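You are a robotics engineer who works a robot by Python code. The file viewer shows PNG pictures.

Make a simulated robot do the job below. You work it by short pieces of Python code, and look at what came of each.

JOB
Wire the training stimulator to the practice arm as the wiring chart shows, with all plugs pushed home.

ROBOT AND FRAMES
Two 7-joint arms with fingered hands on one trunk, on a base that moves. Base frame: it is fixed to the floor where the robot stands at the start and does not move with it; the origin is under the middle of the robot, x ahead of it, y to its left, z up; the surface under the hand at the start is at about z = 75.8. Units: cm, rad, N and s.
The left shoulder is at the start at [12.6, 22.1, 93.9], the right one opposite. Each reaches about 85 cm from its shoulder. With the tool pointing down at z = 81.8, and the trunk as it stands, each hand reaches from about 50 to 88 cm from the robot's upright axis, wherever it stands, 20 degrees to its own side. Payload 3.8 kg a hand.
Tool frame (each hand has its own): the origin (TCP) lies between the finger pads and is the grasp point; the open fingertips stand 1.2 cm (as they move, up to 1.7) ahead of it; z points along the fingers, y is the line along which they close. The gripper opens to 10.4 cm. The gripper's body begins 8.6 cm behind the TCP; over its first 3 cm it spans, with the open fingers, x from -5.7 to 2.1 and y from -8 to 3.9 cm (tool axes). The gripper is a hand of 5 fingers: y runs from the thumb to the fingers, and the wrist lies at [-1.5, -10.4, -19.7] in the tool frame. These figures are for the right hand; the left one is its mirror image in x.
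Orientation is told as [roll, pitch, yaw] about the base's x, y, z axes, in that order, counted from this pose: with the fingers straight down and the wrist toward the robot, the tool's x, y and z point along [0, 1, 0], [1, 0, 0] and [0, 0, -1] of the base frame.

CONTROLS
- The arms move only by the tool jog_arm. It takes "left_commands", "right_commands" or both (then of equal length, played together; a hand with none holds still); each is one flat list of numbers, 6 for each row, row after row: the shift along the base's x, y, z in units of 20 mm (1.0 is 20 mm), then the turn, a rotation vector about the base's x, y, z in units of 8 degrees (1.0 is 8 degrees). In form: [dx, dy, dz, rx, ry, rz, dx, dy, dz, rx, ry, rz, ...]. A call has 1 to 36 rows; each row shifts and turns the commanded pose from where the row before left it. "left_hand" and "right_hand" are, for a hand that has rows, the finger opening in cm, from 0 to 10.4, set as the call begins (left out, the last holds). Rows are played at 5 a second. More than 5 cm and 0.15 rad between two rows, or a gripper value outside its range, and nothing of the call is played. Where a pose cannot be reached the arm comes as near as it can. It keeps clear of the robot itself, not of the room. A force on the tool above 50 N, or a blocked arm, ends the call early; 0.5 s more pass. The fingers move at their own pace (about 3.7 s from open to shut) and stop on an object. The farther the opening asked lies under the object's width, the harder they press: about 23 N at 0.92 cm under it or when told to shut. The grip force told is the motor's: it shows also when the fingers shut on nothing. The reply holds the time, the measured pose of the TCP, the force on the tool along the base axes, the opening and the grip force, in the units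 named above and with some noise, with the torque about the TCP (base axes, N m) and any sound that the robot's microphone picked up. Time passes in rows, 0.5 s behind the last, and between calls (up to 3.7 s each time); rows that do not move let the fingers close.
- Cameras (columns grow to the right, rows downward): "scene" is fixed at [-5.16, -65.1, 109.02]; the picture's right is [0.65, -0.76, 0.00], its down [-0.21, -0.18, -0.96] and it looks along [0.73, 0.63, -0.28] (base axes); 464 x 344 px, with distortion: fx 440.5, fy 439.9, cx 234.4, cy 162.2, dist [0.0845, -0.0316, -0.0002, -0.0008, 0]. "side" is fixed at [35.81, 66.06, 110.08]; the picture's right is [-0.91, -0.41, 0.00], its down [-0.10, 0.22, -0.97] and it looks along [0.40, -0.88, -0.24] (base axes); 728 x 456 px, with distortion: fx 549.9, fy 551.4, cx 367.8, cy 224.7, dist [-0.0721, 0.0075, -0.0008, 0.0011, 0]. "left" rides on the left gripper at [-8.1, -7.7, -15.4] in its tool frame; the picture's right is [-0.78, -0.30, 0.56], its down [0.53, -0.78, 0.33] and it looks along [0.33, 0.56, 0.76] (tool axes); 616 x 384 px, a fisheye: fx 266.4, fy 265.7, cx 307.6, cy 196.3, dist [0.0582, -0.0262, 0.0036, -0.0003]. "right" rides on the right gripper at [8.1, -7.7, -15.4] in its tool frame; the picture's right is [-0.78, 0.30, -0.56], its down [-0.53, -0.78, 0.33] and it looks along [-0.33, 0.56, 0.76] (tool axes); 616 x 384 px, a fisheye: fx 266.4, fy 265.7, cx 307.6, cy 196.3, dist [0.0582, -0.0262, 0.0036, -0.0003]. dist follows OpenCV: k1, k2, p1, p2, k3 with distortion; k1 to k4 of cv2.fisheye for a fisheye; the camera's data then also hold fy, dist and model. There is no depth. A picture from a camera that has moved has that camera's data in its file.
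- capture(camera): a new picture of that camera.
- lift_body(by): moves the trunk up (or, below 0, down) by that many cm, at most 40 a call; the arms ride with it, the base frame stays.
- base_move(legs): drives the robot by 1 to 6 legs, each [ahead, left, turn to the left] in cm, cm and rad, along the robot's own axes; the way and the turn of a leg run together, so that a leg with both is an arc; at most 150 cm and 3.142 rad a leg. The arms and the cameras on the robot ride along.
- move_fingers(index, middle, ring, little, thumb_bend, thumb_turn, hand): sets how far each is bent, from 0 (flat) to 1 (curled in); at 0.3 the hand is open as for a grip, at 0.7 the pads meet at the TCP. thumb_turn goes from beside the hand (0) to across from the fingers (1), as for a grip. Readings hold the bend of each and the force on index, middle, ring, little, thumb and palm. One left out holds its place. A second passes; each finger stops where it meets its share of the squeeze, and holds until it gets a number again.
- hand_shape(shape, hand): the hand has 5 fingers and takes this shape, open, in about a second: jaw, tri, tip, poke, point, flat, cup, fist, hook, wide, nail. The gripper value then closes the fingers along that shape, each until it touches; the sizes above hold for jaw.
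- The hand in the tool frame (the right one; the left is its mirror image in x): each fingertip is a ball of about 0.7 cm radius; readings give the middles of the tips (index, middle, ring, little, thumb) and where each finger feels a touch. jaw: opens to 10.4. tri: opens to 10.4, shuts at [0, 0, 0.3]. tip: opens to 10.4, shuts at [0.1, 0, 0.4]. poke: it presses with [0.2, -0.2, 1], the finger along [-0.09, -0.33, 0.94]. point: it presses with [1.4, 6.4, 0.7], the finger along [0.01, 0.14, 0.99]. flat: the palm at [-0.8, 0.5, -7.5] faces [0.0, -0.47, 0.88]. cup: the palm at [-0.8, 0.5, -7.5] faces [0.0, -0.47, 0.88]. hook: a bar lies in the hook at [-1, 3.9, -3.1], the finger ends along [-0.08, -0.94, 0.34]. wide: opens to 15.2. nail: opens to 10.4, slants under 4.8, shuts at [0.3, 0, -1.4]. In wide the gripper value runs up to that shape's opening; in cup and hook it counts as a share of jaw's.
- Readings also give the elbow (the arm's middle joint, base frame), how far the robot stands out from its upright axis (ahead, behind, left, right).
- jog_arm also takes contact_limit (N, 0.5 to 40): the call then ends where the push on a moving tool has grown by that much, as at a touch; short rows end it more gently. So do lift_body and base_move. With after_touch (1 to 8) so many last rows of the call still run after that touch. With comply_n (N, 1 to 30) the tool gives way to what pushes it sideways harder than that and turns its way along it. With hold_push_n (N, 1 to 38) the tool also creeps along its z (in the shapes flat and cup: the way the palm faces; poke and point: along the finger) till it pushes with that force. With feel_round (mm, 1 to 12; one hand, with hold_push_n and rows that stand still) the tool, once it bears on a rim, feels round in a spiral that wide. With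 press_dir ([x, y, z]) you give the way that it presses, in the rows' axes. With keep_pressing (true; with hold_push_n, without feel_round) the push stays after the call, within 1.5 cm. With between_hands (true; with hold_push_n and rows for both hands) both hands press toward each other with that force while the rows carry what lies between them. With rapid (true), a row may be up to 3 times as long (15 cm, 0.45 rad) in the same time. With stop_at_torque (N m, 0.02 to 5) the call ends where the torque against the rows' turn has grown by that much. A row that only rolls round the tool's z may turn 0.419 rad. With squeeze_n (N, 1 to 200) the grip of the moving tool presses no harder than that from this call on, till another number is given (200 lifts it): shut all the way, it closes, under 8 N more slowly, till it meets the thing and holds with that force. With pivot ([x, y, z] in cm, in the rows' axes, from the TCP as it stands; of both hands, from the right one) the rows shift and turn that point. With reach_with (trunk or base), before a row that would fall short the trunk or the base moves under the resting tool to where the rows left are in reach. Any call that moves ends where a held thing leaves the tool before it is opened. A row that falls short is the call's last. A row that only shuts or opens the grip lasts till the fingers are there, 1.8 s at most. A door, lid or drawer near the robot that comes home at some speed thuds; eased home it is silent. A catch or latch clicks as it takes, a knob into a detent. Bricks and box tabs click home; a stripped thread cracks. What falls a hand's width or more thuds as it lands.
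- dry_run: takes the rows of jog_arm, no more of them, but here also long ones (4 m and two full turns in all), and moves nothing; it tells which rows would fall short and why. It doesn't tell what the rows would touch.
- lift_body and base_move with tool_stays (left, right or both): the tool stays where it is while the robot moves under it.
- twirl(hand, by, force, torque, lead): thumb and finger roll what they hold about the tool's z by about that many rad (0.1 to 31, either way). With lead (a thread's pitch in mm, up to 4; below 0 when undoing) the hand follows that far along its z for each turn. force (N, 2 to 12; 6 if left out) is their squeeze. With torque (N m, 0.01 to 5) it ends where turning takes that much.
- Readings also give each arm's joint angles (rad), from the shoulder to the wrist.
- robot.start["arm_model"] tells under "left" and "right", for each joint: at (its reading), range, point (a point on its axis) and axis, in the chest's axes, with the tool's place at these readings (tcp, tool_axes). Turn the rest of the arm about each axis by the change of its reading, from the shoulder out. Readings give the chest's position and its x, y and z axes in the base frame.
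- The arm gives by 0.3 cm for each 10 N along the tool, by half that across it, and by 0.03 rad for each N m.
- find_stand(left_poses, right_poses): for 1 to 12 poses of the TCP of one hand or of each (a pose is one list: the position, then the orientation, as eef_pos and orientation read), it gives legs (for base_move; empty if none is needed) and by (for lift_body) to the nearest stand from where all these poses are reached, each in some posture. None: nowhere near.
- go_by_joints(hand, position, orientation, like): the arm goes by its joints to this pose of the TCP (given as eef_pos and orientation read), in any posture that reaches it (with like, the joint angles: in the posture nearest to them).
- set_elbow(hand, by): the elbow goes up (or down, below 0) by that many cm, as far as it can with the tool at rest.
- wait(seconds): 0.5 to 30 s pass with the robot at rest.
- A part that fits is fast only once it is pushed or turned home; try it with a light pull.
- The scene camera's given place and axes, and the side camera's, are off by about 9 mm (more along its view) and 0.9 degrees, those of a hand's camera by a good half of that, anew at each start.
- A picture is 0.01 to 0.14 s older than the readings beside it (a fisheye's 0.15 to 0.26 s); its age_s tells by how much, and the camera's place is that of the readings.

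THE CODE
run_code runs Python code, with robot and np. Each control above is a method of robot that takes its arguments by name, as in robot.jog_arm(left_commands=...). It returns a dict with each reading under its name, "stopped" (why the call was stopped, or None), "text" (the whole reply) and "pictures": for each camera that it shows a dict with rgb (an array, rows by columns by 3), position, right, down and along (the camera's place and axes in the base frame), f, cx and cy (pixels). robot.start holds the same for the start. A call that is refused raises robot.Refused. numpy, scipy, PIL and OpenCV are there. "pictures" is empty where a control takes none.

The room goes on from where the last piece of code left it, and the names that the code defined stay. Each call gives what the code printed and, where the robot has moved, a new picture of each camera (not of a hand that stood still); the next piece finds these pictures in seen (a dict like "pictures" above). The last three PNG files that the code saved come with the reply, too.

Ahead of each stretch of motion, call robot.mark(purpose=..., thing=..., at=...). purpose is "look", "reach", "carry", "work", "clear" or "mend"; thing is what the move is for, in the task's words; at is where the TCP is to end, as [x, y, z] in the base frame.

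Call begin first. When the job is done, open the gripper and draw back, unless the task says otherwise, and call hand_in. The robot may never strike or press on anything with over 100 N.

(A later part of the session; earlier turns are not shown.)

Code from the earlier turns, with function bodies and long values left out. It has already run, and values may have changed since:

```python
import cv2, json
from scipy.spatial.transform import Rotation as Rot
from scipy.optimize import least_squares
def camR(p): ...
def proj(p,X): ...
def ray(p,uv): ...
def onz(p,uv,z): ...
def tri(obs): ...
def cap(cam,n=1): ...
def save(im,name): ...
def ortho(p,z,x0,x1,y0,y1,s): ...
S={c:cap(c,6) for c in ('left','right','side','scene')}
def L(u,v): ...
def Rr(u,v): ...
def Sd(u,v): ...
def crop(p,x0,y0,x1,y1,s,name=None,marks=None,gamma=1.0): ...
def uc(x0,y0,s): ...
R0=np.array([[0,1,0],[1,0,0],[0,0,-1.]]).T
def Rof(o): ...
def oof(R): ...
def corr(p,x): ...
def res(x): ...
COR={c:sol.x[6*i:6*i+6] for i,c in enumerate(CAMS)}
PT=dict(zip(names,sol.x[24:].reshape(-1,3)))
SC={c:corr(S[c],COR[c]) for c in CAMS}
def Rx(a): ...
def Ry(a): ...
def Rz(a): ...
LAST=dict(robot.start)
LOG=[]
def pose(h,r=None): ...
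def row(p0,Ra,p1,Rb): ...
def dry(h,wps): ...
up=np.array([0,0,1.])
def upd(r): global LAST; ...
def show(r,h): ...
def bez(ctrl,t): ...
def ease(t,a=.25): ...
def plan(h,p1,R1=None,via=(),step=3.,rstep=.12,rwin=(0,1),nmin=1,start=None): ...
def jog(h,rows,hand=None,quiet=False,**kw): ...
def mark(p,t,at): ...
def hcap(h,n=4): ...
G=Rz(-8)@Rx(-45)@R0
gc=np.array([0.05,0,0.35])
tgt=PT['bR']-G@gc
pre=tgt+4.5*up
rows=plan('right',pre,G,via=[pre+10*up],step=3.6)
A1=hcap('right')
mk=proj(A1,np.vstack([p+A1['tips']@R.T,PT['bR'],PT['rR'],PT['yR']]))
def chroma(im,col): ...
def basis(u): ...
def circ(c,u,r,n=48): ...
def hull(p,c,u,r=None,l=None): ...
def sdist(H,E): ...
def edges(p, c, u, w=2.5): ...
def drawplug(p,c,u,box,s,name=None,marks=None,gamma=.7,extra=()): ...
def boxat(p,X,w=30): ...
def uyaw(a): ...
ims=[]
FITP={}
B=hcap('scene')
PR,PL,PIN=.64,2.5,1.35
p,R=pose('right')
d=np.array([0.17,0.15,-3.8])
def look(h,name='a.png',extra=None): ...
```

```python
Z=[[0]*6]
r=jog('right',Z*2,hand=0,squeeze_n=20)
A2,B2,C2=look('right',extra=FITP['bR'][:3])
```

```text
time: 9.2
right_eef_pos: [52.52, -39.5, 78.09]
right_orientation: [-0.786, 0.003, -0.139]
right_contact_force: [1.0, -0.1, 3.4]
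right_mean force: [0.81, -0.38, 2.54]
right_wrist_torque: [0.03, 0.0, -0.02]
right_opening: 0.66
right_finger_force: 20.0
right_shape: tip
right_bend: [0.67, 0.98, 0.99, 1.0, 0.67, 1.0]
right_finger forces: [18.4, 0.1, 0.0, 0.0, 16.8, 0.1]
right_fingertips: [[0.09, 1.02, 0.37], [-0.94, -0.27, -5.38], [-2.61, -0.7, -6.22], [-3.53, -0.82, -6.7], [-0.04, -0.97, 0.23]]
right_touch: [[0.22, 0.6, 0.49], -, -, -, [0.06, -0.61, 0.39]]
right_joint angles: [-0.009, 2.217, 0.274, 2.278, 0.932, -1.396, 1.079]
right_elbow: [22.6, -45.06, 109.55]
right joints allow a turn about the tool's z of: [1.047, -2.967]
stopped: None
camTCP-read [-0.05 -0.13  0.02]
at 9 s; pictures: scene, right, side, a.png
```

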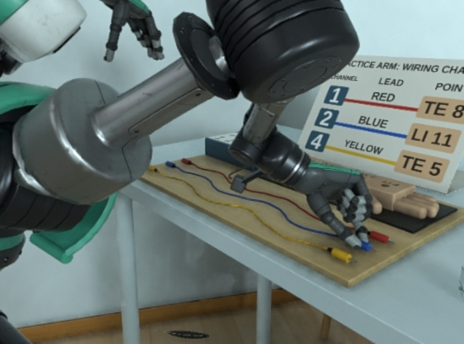

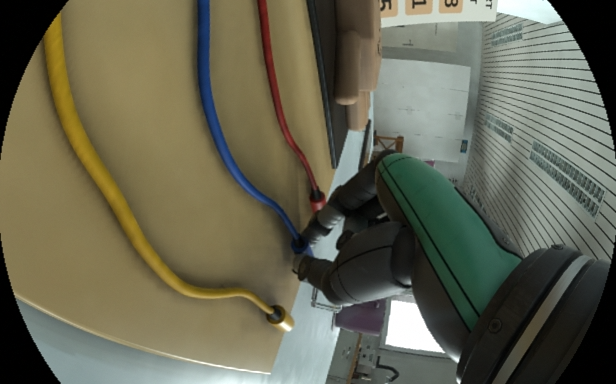

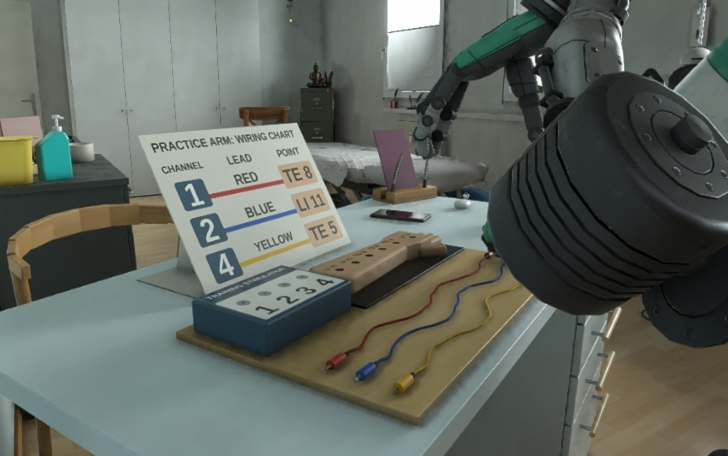

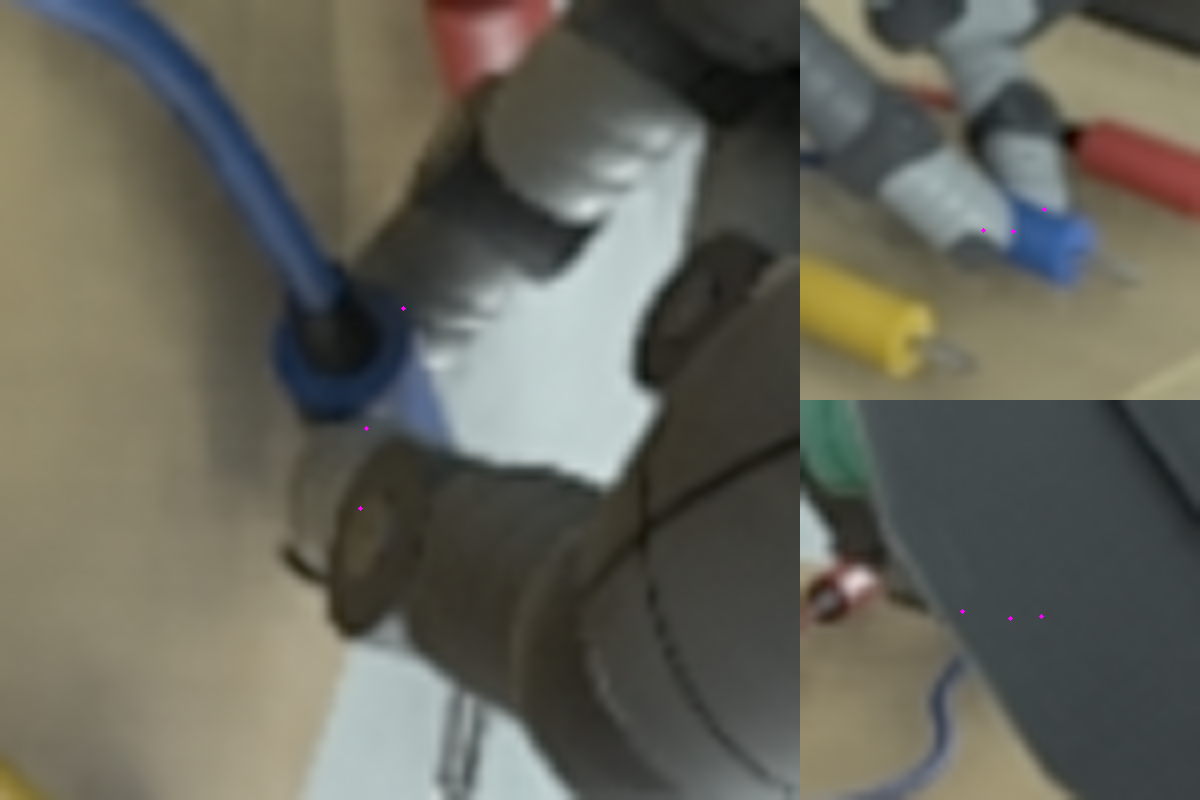

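```python
ut=np.array([-.7071,0,.7071]); ct=np.array([.14,0,.44])+.1*ut; tipt=ct+ut*(PL/2+PIN)
I=Rz(-8)@Rx(45)@R0
hov=PT['LI11']+1.0*up-I@tipt
p,R=pose('right')
mark('carry','blue lead plug to point LI 11',hov-2.3*up)
rows=plan('right',hov,I,via=[p+13*up,hov+9*up],step=2.6,rstep=.11,rwin=(.08,.9));print(len(rows),hov)
r=jog('right',np.vstack([rows,Z]))
A3,B3,C3=look('right',extra=[PT['LI11'],pose('right')[0]+pose('right')[1]@tipt])
```

```text
28 [ 75.01487078 -10.72475349  84.95131955]
time: 13.9
right_eef_pos: [72.12, -14.29, 89.15]
right_orientation: [0.754, 0.001, -0.139]
right_contact_force: [0.8, 0.2, 0.0]
right_wrist_torque: [0.01, 0.01, 0.05]
right_opening: 0.0
right_finger_force: 4.7
right_shape: tip
right_bend: [0.67, 0.94, 0.96, 0.97, 0.7, 1.0]
right_finger forces: [0.0, 0.1, 0.0, 0.0, 0.0, 0.0]
right_fingertips: [[0.22, 0.76, 0.52], [-0.84, -0.48, -4.84], [-2.48, -0.67, -5.6], [-3.64, -0.87, -6.14], [-0.05, -0.68, 0.3]]
right_joint angles: [-0.525, 2.279, 0.965, 1.569, 2.012, -0.524, 0.937]
right_elbow: [30.41, -42.92, 104.71]
right joints allow a turn about the tool's z of: [1.047, -1.571]
stopped in row 22 (right hand): the held thing left the tool; the commanded pose is now the measured one
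stopped: stopped in row 22 (right hand): the held thing left the tool; the commanded pose is now the measured one
camTCP-read [-0.15 -0.14  0.02]
at 14 s; pictures: scene, right, side, a.png
```

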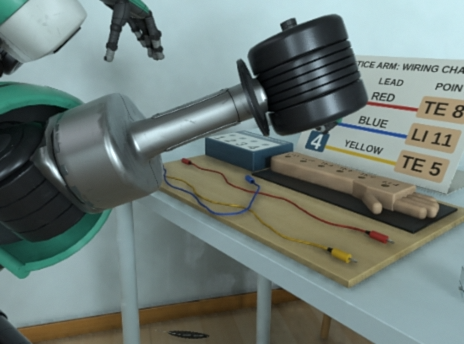

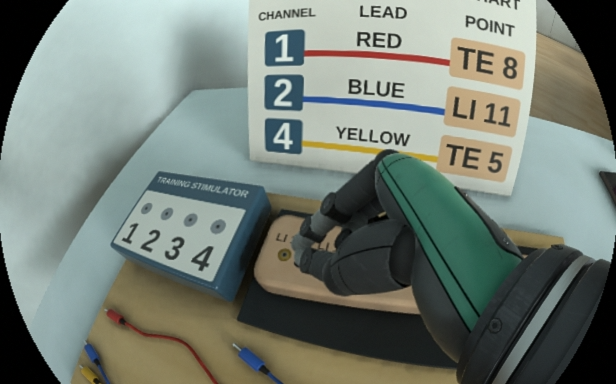

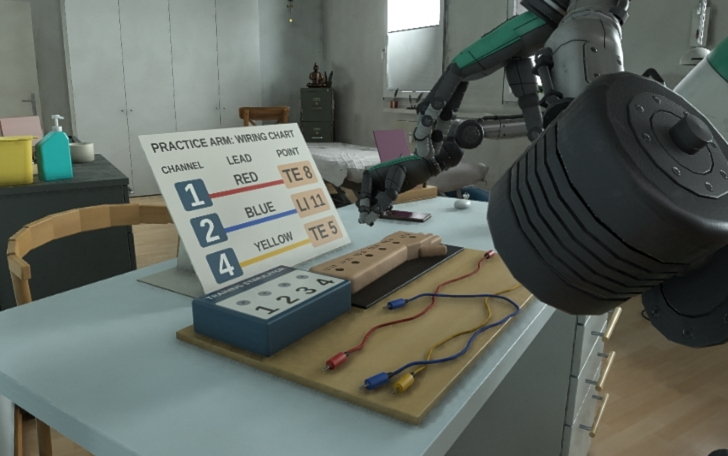

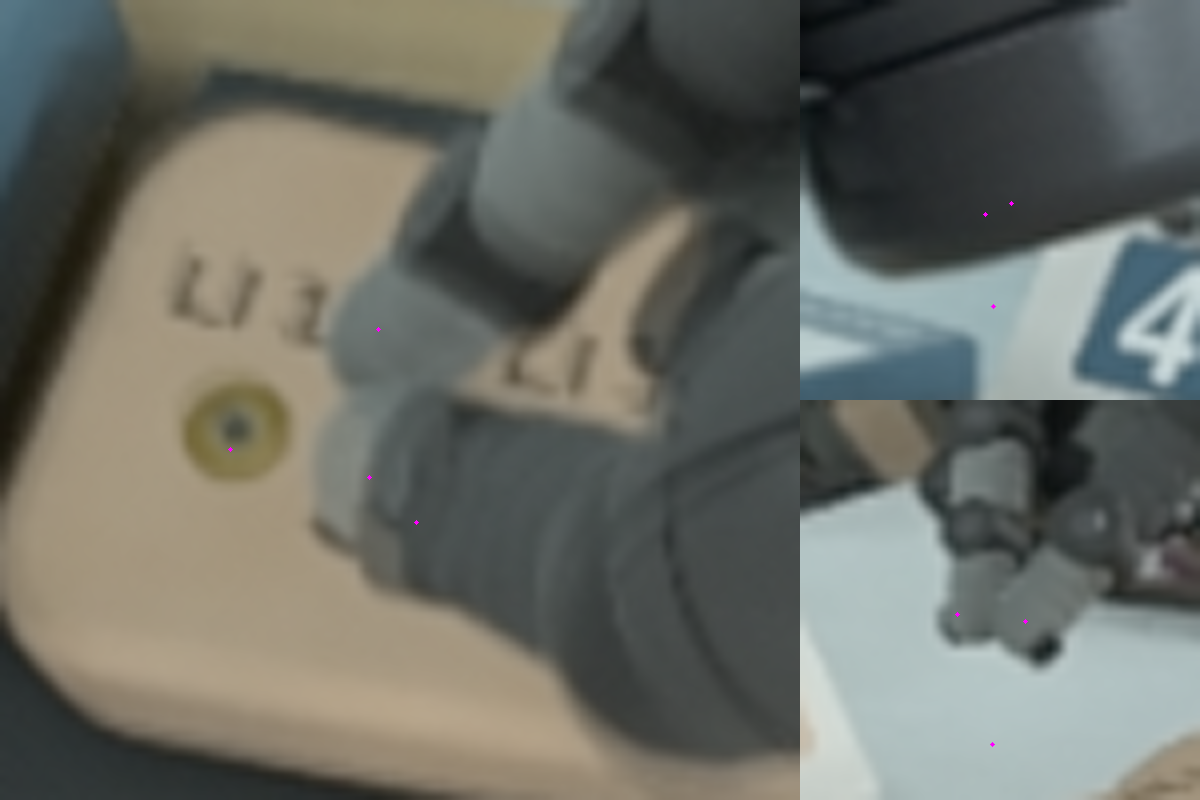

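```python
Lc=hcap('left')
p,R=pose('right')
crop(C3,340,120,480,240,8,'a.png',marks=proj(C3,p+np.array(LAST['right_fingertips'])@R.T),gamma=.6)
save(ortho(Lc,77.6,44,84,-35,20,24),'b.png')
save(ortho(A3,77.6,54,74,-20,18,34),'c.png')
```

```text
at 14 s; pictures: a.png, b.png, c.png
```

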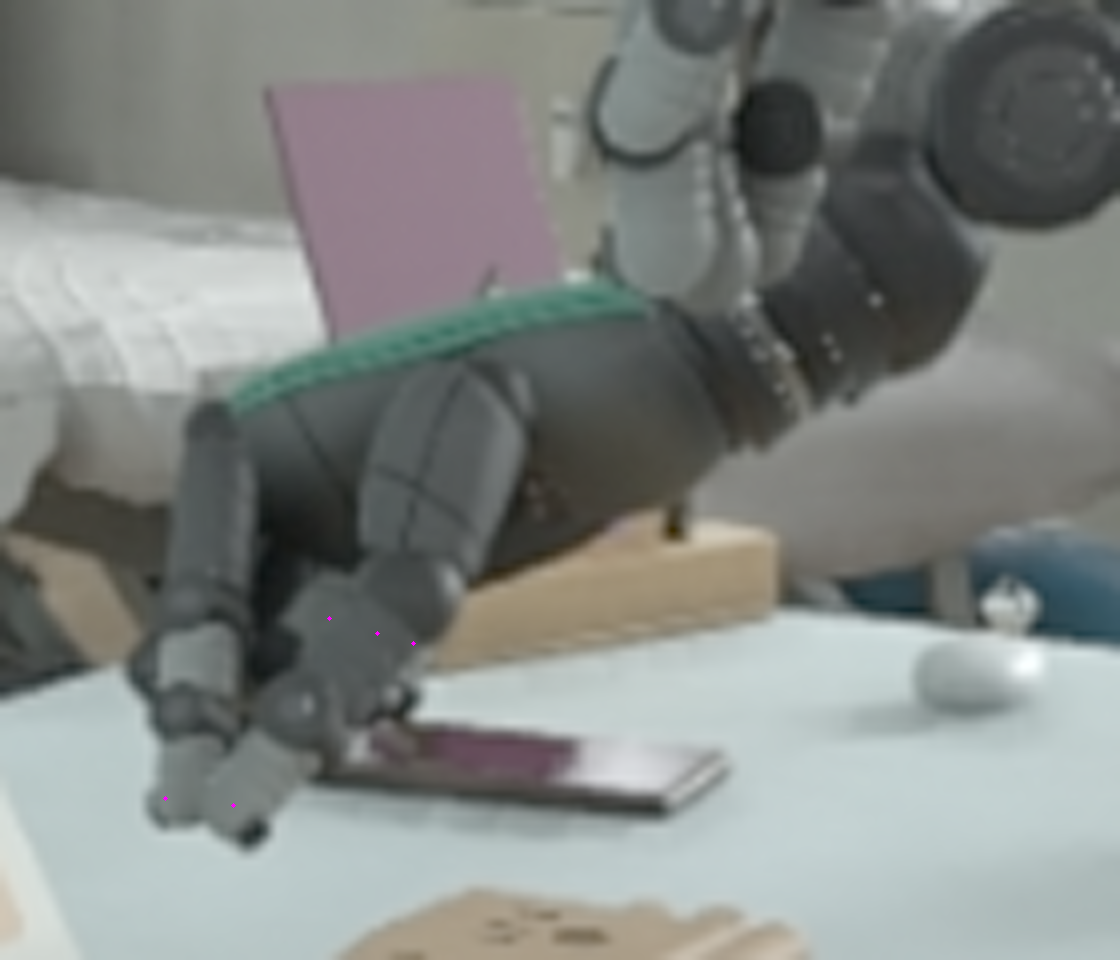

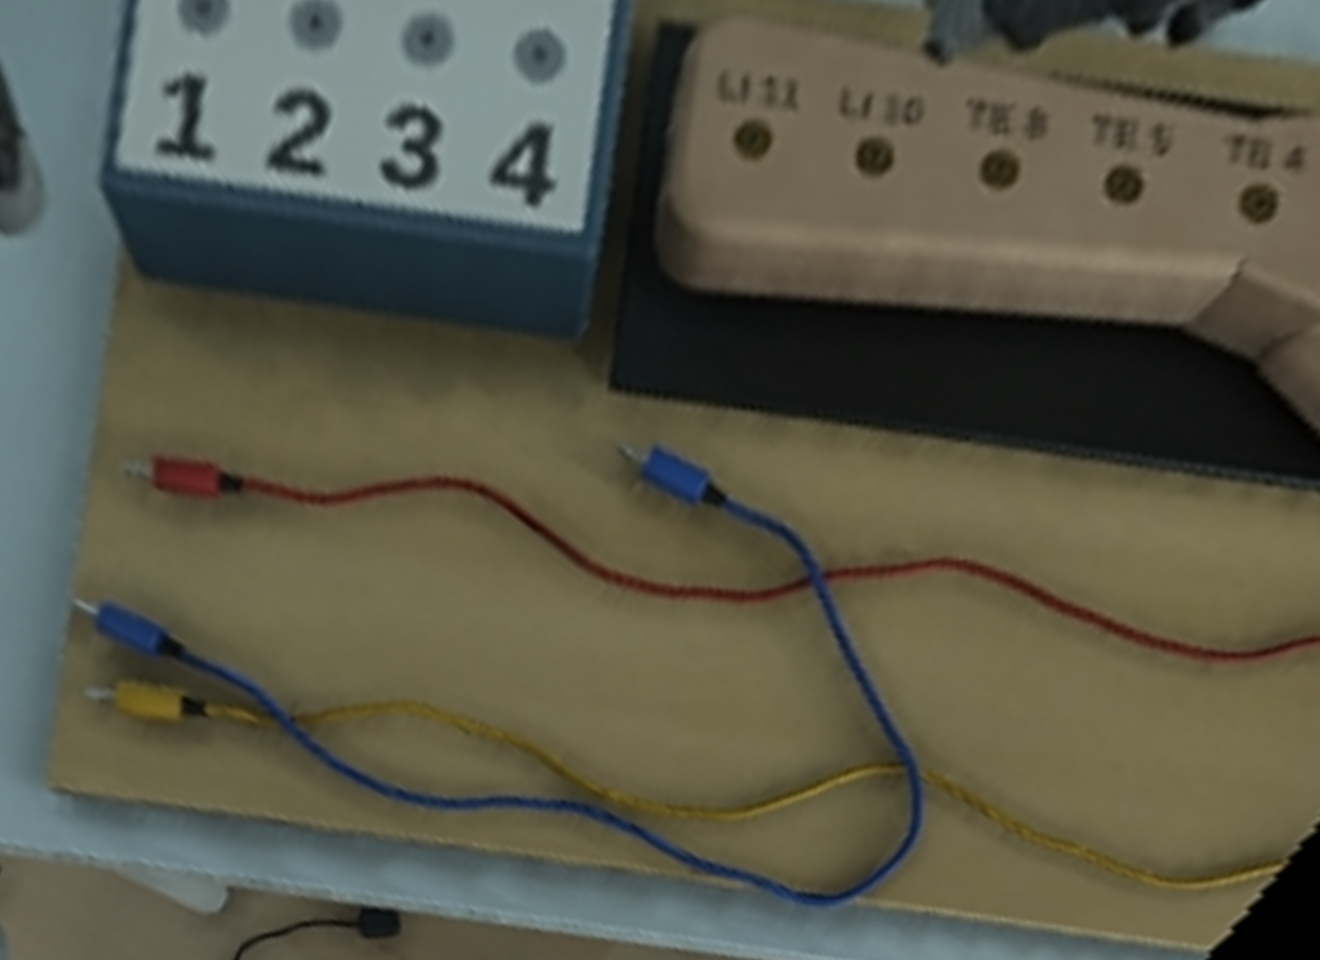

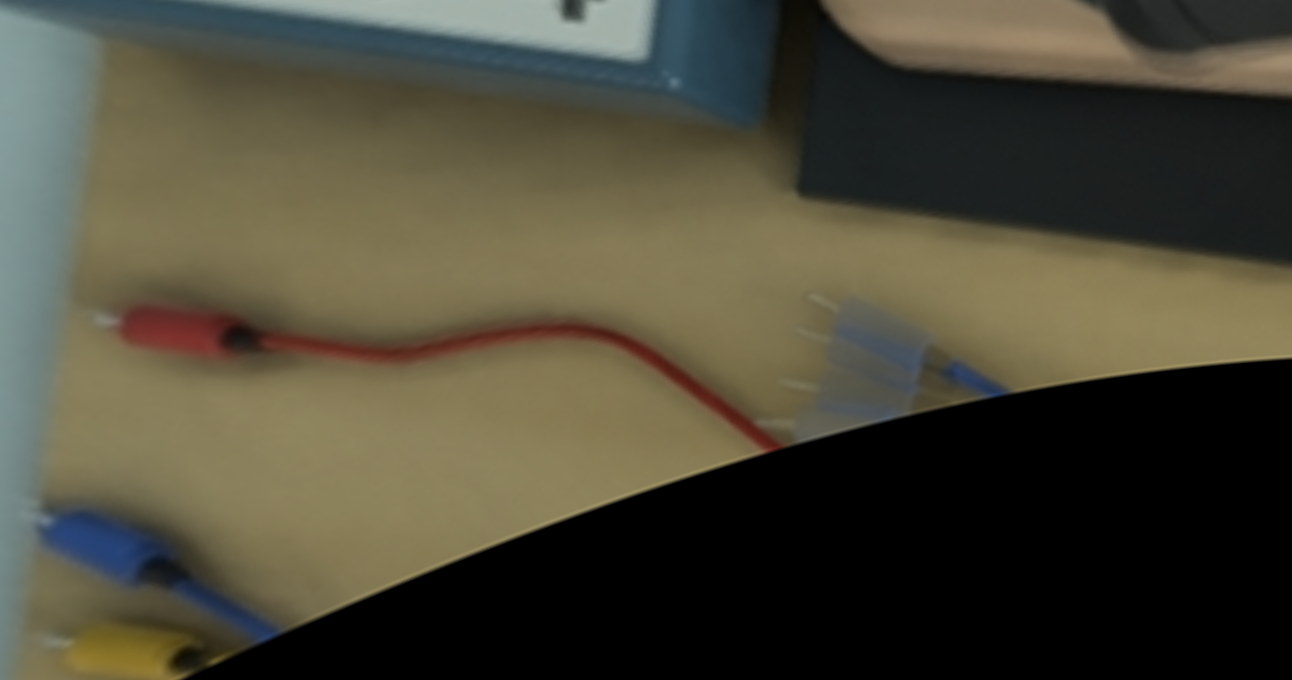

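```python
def onplane(pic,uv,p,R,axis,val):
    o=(pic['position']-p)@R;d=ray(pic,uv)@R;return o+d*(val-o[axis])/d[axis]
f=uc(290,130,8);p1,R1=A1['pose'];p1=p1+np.array([-.1,.15,0])
for nm,uv,xs in (('lPIP',(672,315),(-4.5,-5,-5.5)),('lDIP',(567,340),(-4.3,-4.7,-5.1)),('rPIP',(678,392),(-3.3,-3.7)),('rDIP',(555,405),(-3.1,-3.5))):
    print(nm,[onplane(B,f(*uv),p1,R1,0,x).round(1) for x in xs])
A4=hcap('right');C4=hcap('side');B4=hcap('scene')
def fitflat(views,c,yaw,fixz=None,its=4):
    x=np.r_[c,np.radians(yaw)]
    for it in range(its):
        Es=[edges(v,x[:3],uyaw(x[3]),w=3 if it==0 else 2.2) for v in views]
        x=least_squares(lambda x:np.r_[np.concatenate([sdist(hull(v,x[:3],uyaw(x[3])),E) for v,E in zip(views,Es)]),0 if fixz is None else (x[2]-fixz)*300],x,loss='soft_l1',f_scale=.3).x
    return x,Es
ims=[]
for v in (Lc,A4,C4,B4):
    x,Es=fitflat([v],[64.2,-8.2,77.68],62,77.68);print(x[:3].round(2),np.degrees(x[3]).round(1))
    b=boxat(v,x[:3],20);ims.append(drawplug(v,x[:3],uyaw(x[3]),b,8,marks=Es[0]))
save(np.hstack(ims),'a.png')
c=np.array([64.2,-8.2,77.9])
for a in (38,):
  for yaw in (-8,20,45,70):
    G=Rz(-28)@Rx(a)@R0;I=Rz(yaw)@Rx(a-90)@R0
    print(a,yaw,dry('right',[(c+4*up,G),(c,G),(c+5*up,G),(PT['LI11']+6*up,I),(PT['LI11']+1.3*up,I)]))
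```

```text
lPIP [array([-4.5,  2.1, -4.7]), array([-5. ,  1.4, -4.6]), array([-5.5,  0.6, -4.4])]
lDIP [array([-4.3, -0.7, -4.9]), array([-4.7, -1.3, -4.8]), array([-5.1, -1.8, -4.7])]
rPIP [array([-3.3,  2.7, -3.6]), array([-3.7,  2.1, -3.5])]
rDIP [array([-3.1, -0.4, -4.2]), array([-3.5, -0.9, -4.1])]
[64.14 -8.07 77.68] 63.8
[64.37 -8.03 77.68] 62.7
[64.16 -8.19 77.68] 61.8
[64.7  -8.22 77.68] 95.6
38 -8 right hand would fall short: row 4, 5 (row 4: joint 2 at its end (1 is at the shoulder); short by 7.6 cm and 1.012 rad; another posture of the arm reaches the last pose; with reach_with the robot looks for a place from which the rows are in reach)
right fingertips at the last pose, as now bent (base frame): [[75.3, -10.7, 81.9], [75.1, -6.9, 86.1], [74.7, -7.2, 88.0], [74.6, -7.4, 89.2], [74.3, -10.7, 82.2]]
38 20 right hand would fall short: row 4, 5 (row 4: joint 2 at its end (1 is at the shoulder); short by 6.2 cm and 0.908 rad; another posture of the arm reaches the last pose; with reach_with the robot looks for a place from which the rows are in reach)
right fingertips at the last pose, as now bent (base frame): [[75.4, -10.5, 81.9], [73.4, -7.2, 86.1], [73.2, -7.7, 88.0], [73.2, -7.9, 89.2], [74.5, -10.9, 82.2]]
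38 45 right hand would fall short: row 4, 5 (row 4: joint 2 at its end (1 is at the shoulder); short by 1.9 cm and 0.332 rad; another posture of the arm reaches the last pose; with reach_with the robot looks for a place from which the rows are in reach)
right fingertips at the last pose, as now bent (base frame): [[75.4, -10.3, 81.9], [72.2, -8.2, 86.1], [72.2, -8.7, 88.0], [72.3, -8.9, 89.2], [74.7, -11.1, 82.2]]
38 70 every row is in reach
right fingertips at the last pose, as now bent (base frame): [[75.3, -10.1, 81.9], [71.5, -9.5, 86.1], [71.7, -10.0, 88.0], [71.8, -10.2, 89.2], [75.0, -11.1, 82.2]]
at 14 s; pictures: scene, side, a.png
```

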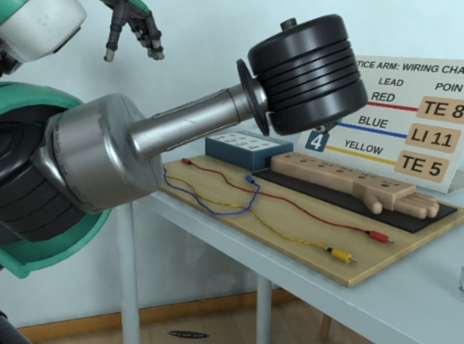

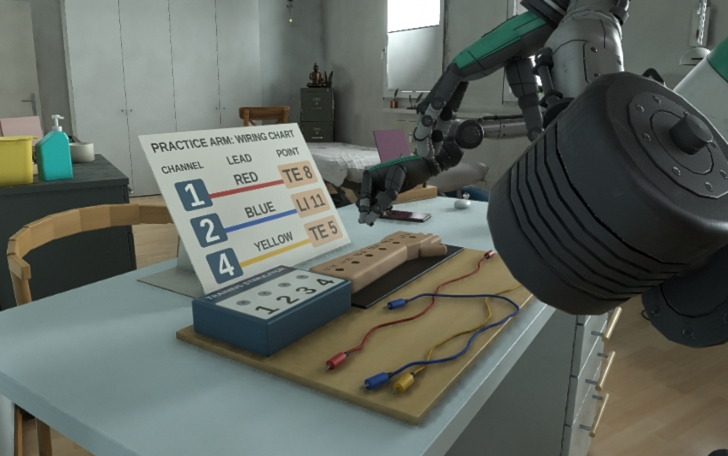

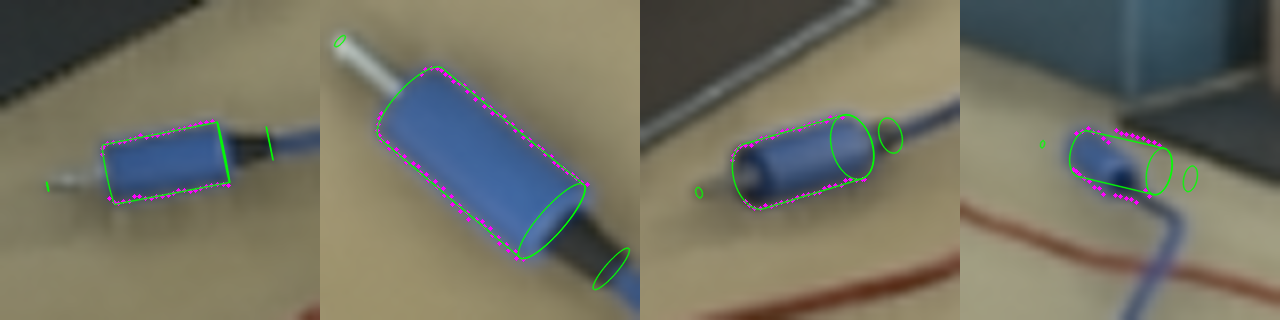

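```python
cB=np.array([64.28,-8.08,77.65]);aB=30
G=Rz(62.7-90)@Rx(aB)@R0
gn=np.array([.3,0,-1.4])
tgt=cB-G@gn
for yaw in (70,85,100,115):
    I=Rz(yaw)@Rx(aB-90)@R0
    print(yaw,dry('right',[(tgt+4*up,G),(tgt,G),(tgt+5*up,G),(PT['LI11']+6*up-I@gn,I),(PT['LI11']+1.3*up-I@gn,I)]).split('\n')[0])
mark('mend','blue lead plug that slipped out',tgt)
r=upd(robot.hand_shape(shape='nail',hand='right'));show(r,'right')
p,R=pose('right')
pre=tgt+4*up
rows=plan('right',pre,G,via=[pre+6*up],step=1.6,nmin=12)
r=jog('right',np.vstack([rows,Z]),hand=2.5)
A5,B5,C5=look('right',extra=cB)
p,R=pose('right')
crop(C5,*boxat(C5,p+2*up,40),12,'b.png',marks=proj(C5,p+np.array(LAST['right_fingertips'])@R.T),gamma=.6)
```

```text
70 every row is in reach
85 every row is in reach
100 every row is in reach
115 every row is in reach
time: 15.4
right_eef_pos: [72.09, -14.33, 89.2]
right_orientation: [0.75, 0.001, -0.139]
right_contact_force: [0.6, -1.0, 0.0]
right_wrist_torque: [0.01, 0.0, 0.02]
right_opening: 9.68
right_finger_force: 0.0
right_shape: nail
right_bend: [0.32, 0.93, 0.97, 0.97, 0.32, 0.98]
right_finger forces: [0.0, 0.1, 0.0, 0.0, 0.0, 0.0]
right_fingertips: [[-0.02, 5.56, 0.3], [-0.78, -0.24, -4.79], [-2.53, -0.71, -5.78], [-3.73, -0.74, -6.25], [0.01, -5.74, 0.34]]
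right_joint angles: [-0.524, 2.279, 0.963, 1.569, 2.011, -0.524, 0.941]
right_elbow: [30.28, -42.73, 104.7]
stopped: None
time: 18.6
right_eef_pos: [64.39, -7.72, 80.21]
right_orientation: [0.528, -0.004, -0.472]
right_contact_force: [-0.2, 0.0, 0.7]
right_wrist_torque: [0.01, -0.02, -0.01]
right_opening: 2.4
right_finger_force: 0.1
right_shape: nail
right_bend: [0.71, 0.93, 0.95, 0.96, 0.5, 1.0]
right_finger forces: [0.0, 0.1, 0.1, 0.0, 0.0, 0.1]
right_fingertips: [[0.15, 1.94, -1.31], [-0.95, -0.32, -4.79], [-2.51, -0.68, -5.5], [-3.63, -0.75, -6.1], [0.27, -1.95, -1.5]]
right_joint angles: [-0.579, 2.405, 1.012, 2.002, 1.051, -0.946, 2.152]
right_elbow: [33.23, -39.94, 105.15]
right joints allow a turn about the tool's z of: [0.698, -2.793]
stopped: None
camTCP-read [ 0.04 -0.   -0.03]
at 19 s; pictures: scene, right, side, a.png, b.png
```

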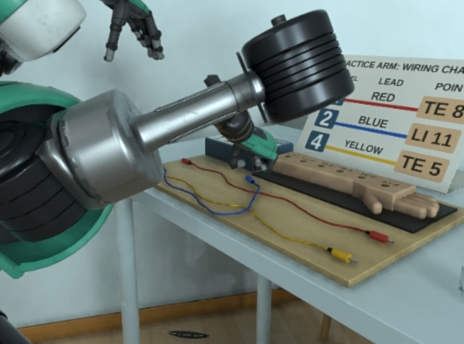

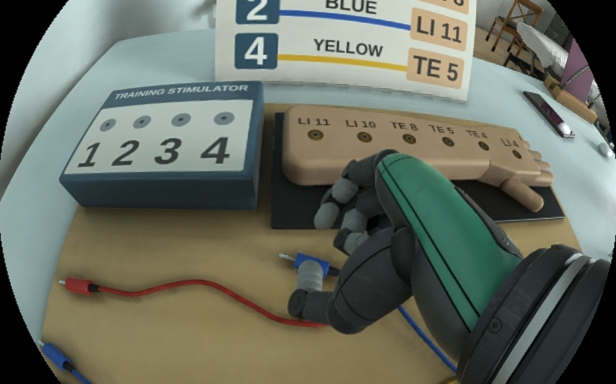

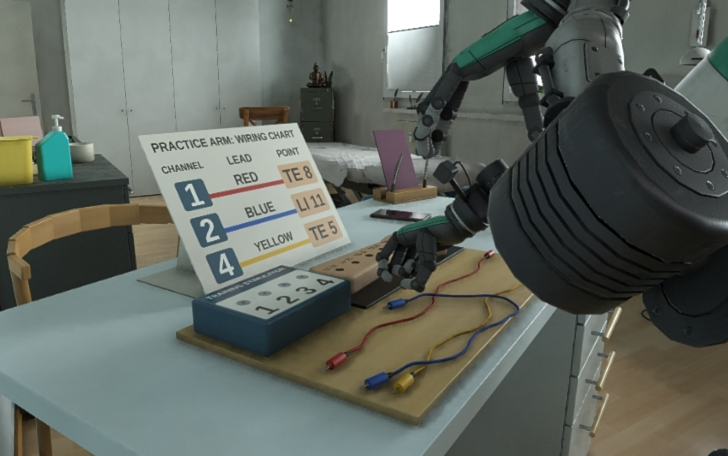

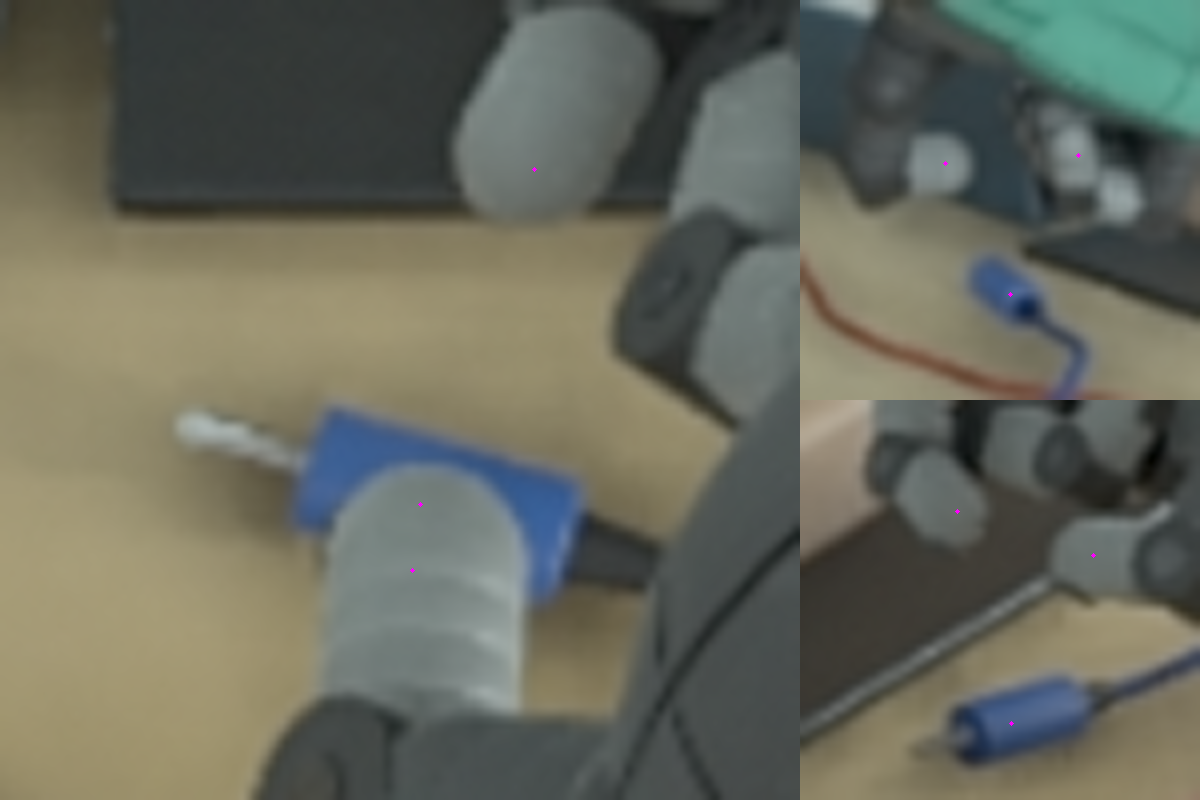

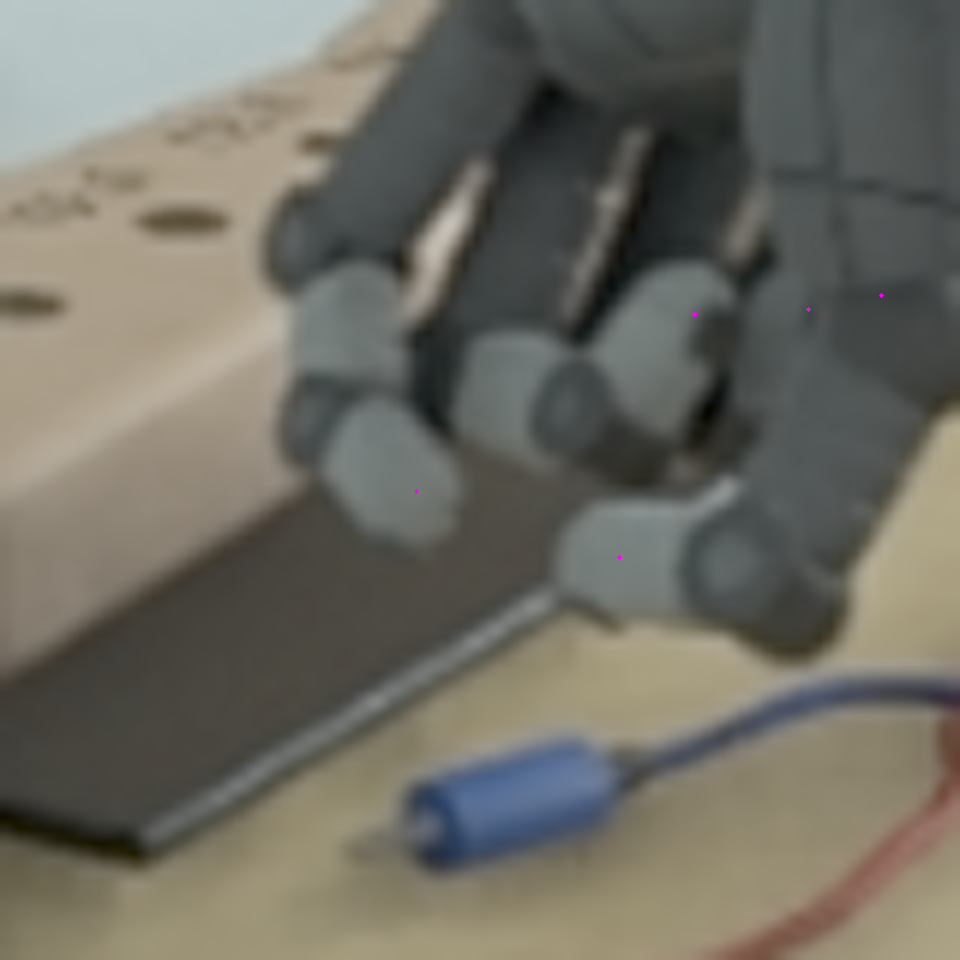

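```python
PR,PL=.67,2.55
x,Es=fitflat([A5],cB,62.7,77.65);print(x[:3].round(2),np.degrees(x[3]))
p,R=pose('right');gn=np.array([.21,0,-1.4]);pc=p+R@gn;print(pc)
d=np.r_[x[:2]-.1*uyaw(np.radians(62.7))[:2]-pc[:2],78.5-pc[2]];print(d)
jog('right',plan('right',p+d,step=1.2),quiet=True)
r=jog('right',[[0,0,-x/2,0,0,0] for x in (.2,.15,.15,.1,.1,.1,.1,.1)],contact_limit=3)
p,R=pose('right');print((p+np.array(LAST['right_fingertips'])@R.T).round(2))
A6,B6,C6=look('right',extra=x[:3]);print(r.get('right_touch'))
```

```text
[64.23 -8.21 77.65] 62.44155048462573
[64.14710108 -8.18425025 81.52513186]
[ 0.03800829 -0.11822193 -3.02513186]
time: 22.5
right_eef_pos: [64.46, -7.88, 76.73]
right_orientation: [0.528, -0.007, -0.471]
right_contact_force: [0.7, 0.1, 1.6]
right_wrist_torque: [-0.06, -0.05, 0.03]
right_opening: 2.52
right_finger_force: 0.0
right_shape: nail
right_bend: [0.71, 0.93, 0.95, 0.96, 0.5, 1.0]
right_finger forces: [2.0, 0.1, 0.0, 0.1, 0.0, 0.0]
right_fingertips: [[0.19, 2.02, -1.47], [-0.95, -0.32, -4.79], [-2.51, -0.68, -5.5], [-3.63, -0.75, -6.1], [0.27, -1.95, -1.5]]
right_touch: [[-0.28, 3.69, -1.42], -, -, -, -]
right_joint angles: [-0.639, 2.416, 0.976, 2.004, 0.944, -0.916, 2.224]
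right_elbow: [33.66, -39.62, 103.66]
right joints allow a turn about the tool's z of: [0.873, -2.793]
stopped in row 7 (right hand): the force on the tool changed by as much as was asked; the commanded pose now lies on the row's line, as far along as the tool got
stopped: stopped in row 7 (right hand): the force on the tool changed by as much as was asked; the commanded pose now lies on the row's line, as far along as the tool got
[[ 65.99  -9.31  78.11]
 [ 62.68 -10.6   80.39]
 [ 61.59 -11.96  80.21]
 [ 60.95 -13.06  80.17]
 [ 62.48  -7.46  78.15]]
camTCP-read [0.18 0.04 0.03]
[[-0.28, 3.69, -1.42], None, None, None, None]
at 22 s; pictures: scene, right, side, a.png
```

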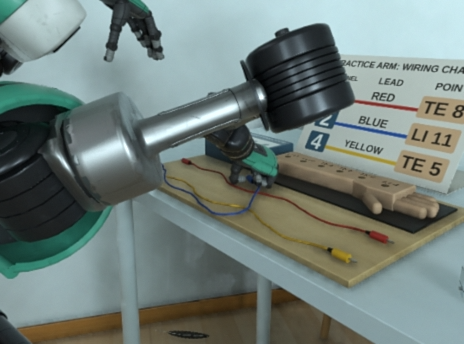

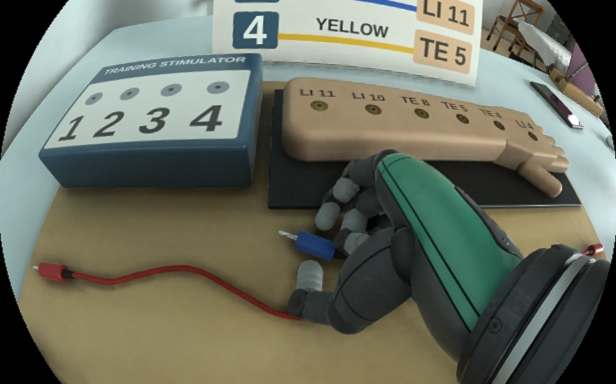

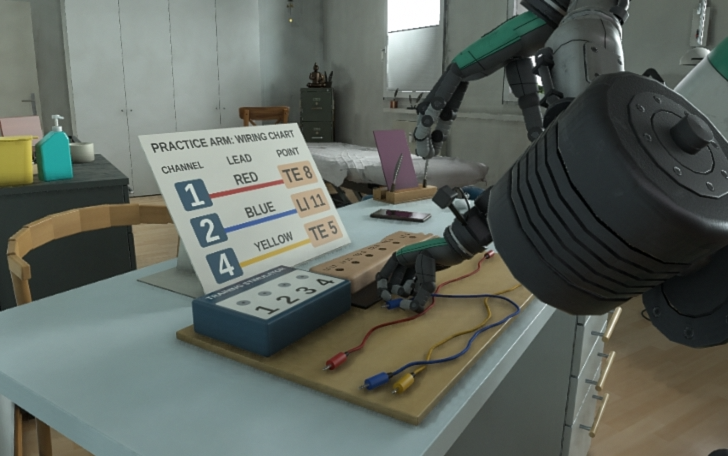

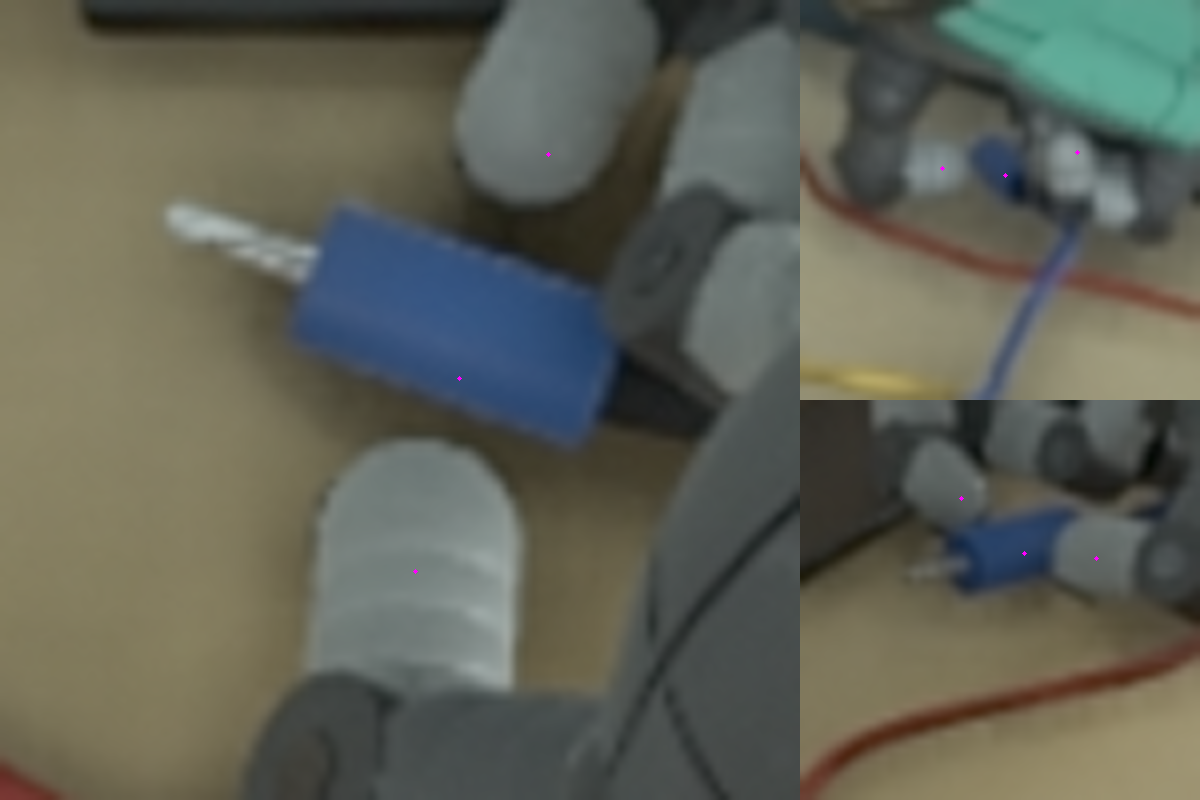

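```python
r=jog('right',Z*6,hand=1.7,squeeze_n=5,hold_push_n=4,press_dir=[0,0,-1])
def touchW(h):
    p,R=pose(h);t=LOG[-1].get(h+'_touch')
    print('tipsW',(p+np.array(LAST[h+'_fingertips'])[[0,4]]@R.T).round(2).tolist(),'touchW',None if t is None else [None if q is None else (p+R@np.array(q)).round(2).tolist() for q in t])
touchW('right')
A6,B6,C6=look('right',extra=x[:3])
```

```text
time: 24.8
right_eef_pos: [64.52, -7.79, 76.34]
right_orientation: [0.528, -0.009, -0.474]
right_contact_force: [-2.0, 1.4, 5.1]
right_mean force: [-1.56, 0.55, 2.71]
right_wrist_torque: [-0.07, -0.07, 0.0]
right_opening: 1.79
right_finger_force: 0.1
right_shape: nail
right_bend: [0.73, 0.93, 0.95, 0.96, 0.5, 1.0]
right_finger forces: [4.1, 0.0, 0.0, 0.0, 1.4, 0.0]
right_fingertips: [[0.35, 1.58, -1.34], [-0.83, -0.46, -4.7], [-2.52, -0.69, -5.72], [-3.72, -0.8, -6.18], [0.36, -1.59, -1.49]]
right_touch: [[-0.02, 3.61, -1.46], -, -, -, [-0.21, -1.91, -0.85]]
right_joint angles: [-0.646, 2.417, 0.974, 2.007, 0.929, -0.918, 2.238]
right_elbow: [34.29, -39.46, 103.56]
right joints allow a turn about the tool's z of: [0.873, -2.793]
stopped: None
tipsW [[65.74, -8.84, 77.69], [62.89, -7.45, 77.79]] touchW [[67.38, -10.1, 77.62], None, None, None, [62.54, -7.46, 76.95]]
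camTCP-read [-0.   -0.1   0.12]
at 25 s; pictures: scene, right, side, a.png
```

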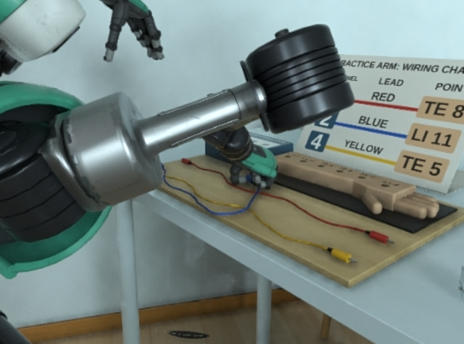

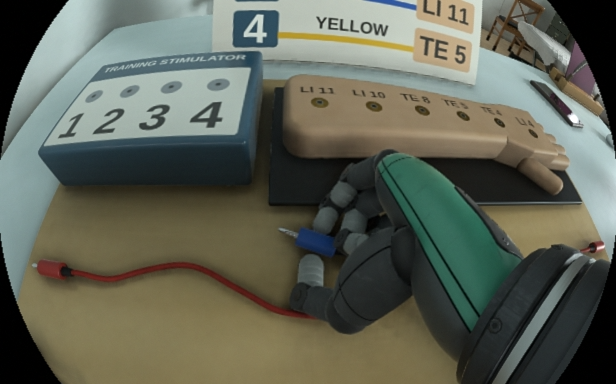

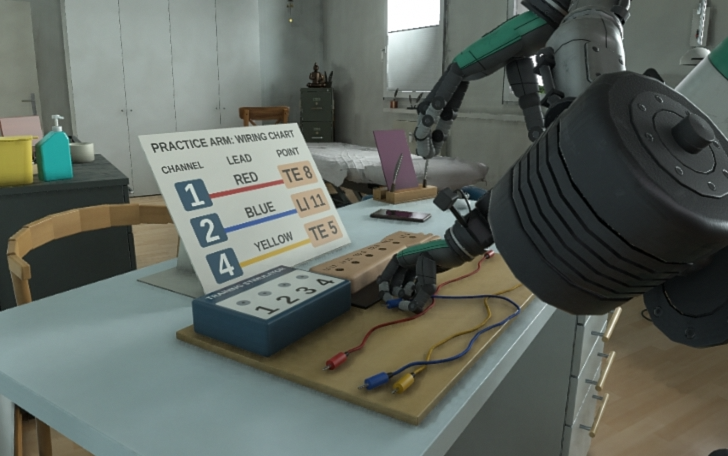

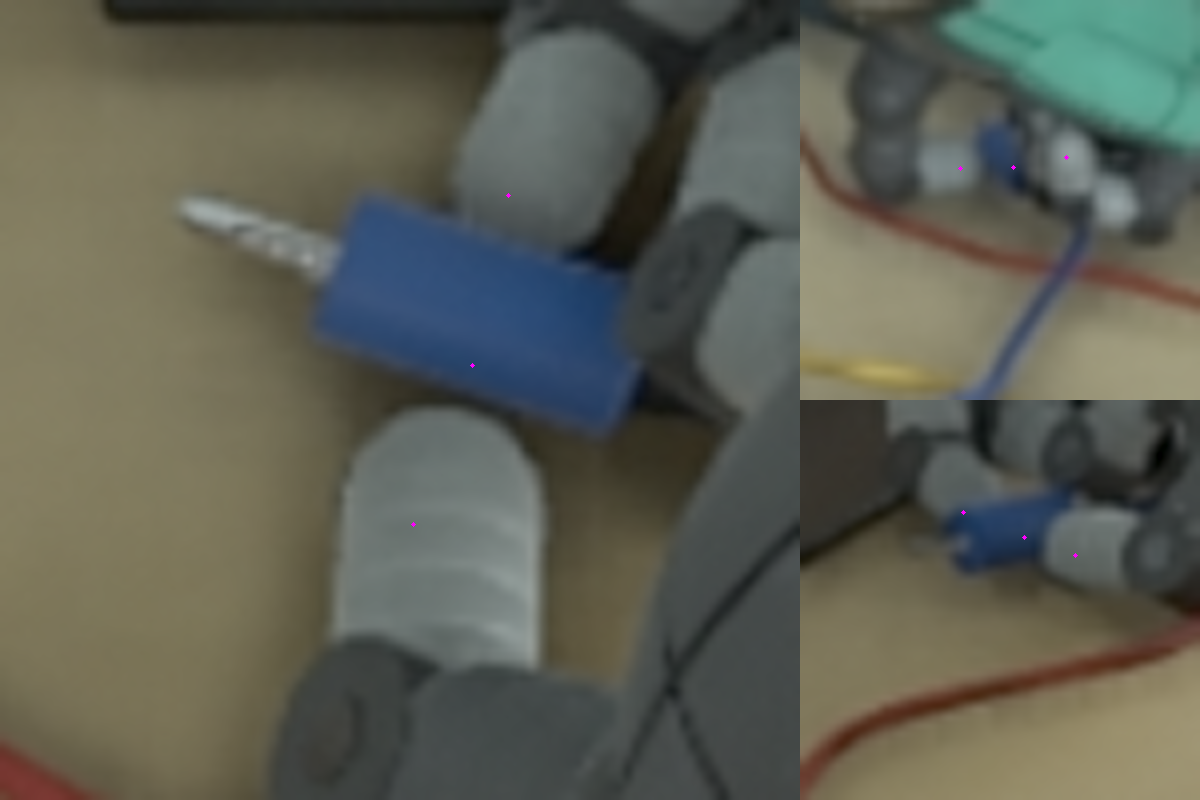

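```python
r=jog('right',Z*3,hand=0,squeeze_n=7,hold_push_n=3,press_dir=[0,0,-1]);touchW('right')
A6,B6,C6=look('right','a.png')
p,R=pose('right')
mark('carry','blue lead plug to point LI 11',PT['LI11']+up)
r=jog('right',np.vstack([plan('right',p+5*up,step=1.0),Z*2]));touchW('right')
A7,B7,C7=look('right','b.png')
```

```text
time: 26.6
right_eef_pos: [64.5, -7.88, 76.5]
right_orientation: [0.529, -0.007, -0.471]
right_contact_force: [-0.8, -0.6, 3.5]
right_mean force: [-0.34, -0.22, 2.78]
right_wrist_torque: [0.0, 0.02, 0.01]
right_opening: 0.84
right_finger_force: 6.7
right_shape: nail
right_bend: [0.74, 0.98, 1.0, 1.0, 0.5, 1.0]
right_finger forces: [5.2, 0.1, 0.0, 0.1, 6.4, 0.0]
right_fingertips: [[0.35, 1.0, -1.4], [-0.74, -0.33, -5.43], [-2.51, -0.64, -6.25], [-3.65, -0.63, -6.92], [0.23, -1.31, -1.64]]
right_touch: [[0.19, 0.7, -1.26], -, -, -, [0.11, -1.03, -1.29]]
right_joint angles: [-0.646, 2.416, 0.974, 2.004, 0.934, -0.915, 2.232]
right_elbow: [34.02, -39.85, 103.69]
right joints allow a turn about the tool's z of: [0.873, -2.793]
stopped: None
tipsW [[65.2, -8.69, 77.89], [63.04, -7.84, 78.02]] touchW [[64.9, -8.61, 77.69], None, None, None, [63.32, -7.9, 77.66]]
camTCP-read [-0.15 -0.19 -0.11]
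time: 28.5
right_eef_pos: [64.48, -7.91, 81.14]
right_orientation: [0.527, -0.006, -0.474]
right_contact_force: [0.8, -0.4, -0.6]
right_mean force: [0.06, 0.19, 0.31]
right_wrist_torque: [0.02, -0.02, -0.03]
right_opening: 0.77
right_finger_force: 3.0
right_shape: nail
right_bend: [0.74, 0.98, 0.99, 1.0, 0.5, 1.0]
right_finger forces: [2.8, 0.0, 0.0, 0.0, 2.8, 0.0]
right_fingertips: [[0.3, 0.97, -1.27], [-0.76, -0.36, -5.5], [-2.51, -0.64, -6.25], [-3.57, -0.73, -6.72], [0.2, -1.38, -1.51]]
right_touch: [[0.35, 0.54, -1.28], -, -, -, [0.24, -0.64, -1.5]]
right_joint angles: [-0.548, 2.4, 1.011, 2.0, 1.089, -0.946, 2.126]
right_elbow: [32.61, -39.94, 105.76]
right joints allow a turn about the tool's z of: [0.698, -2.793]
stopped: None
tipsW [[65.16, -8.69, 82.39], [62.98, -7.8, 82.54]] touchW [[64.8, -8.46, 82.43], None, None, None, [63.65, -8.1, 82.55]]
camTCP-read [ 0.02 -0.16  0.05]
at 29 s; pictures: scene, right, side, a.png, b.png
```

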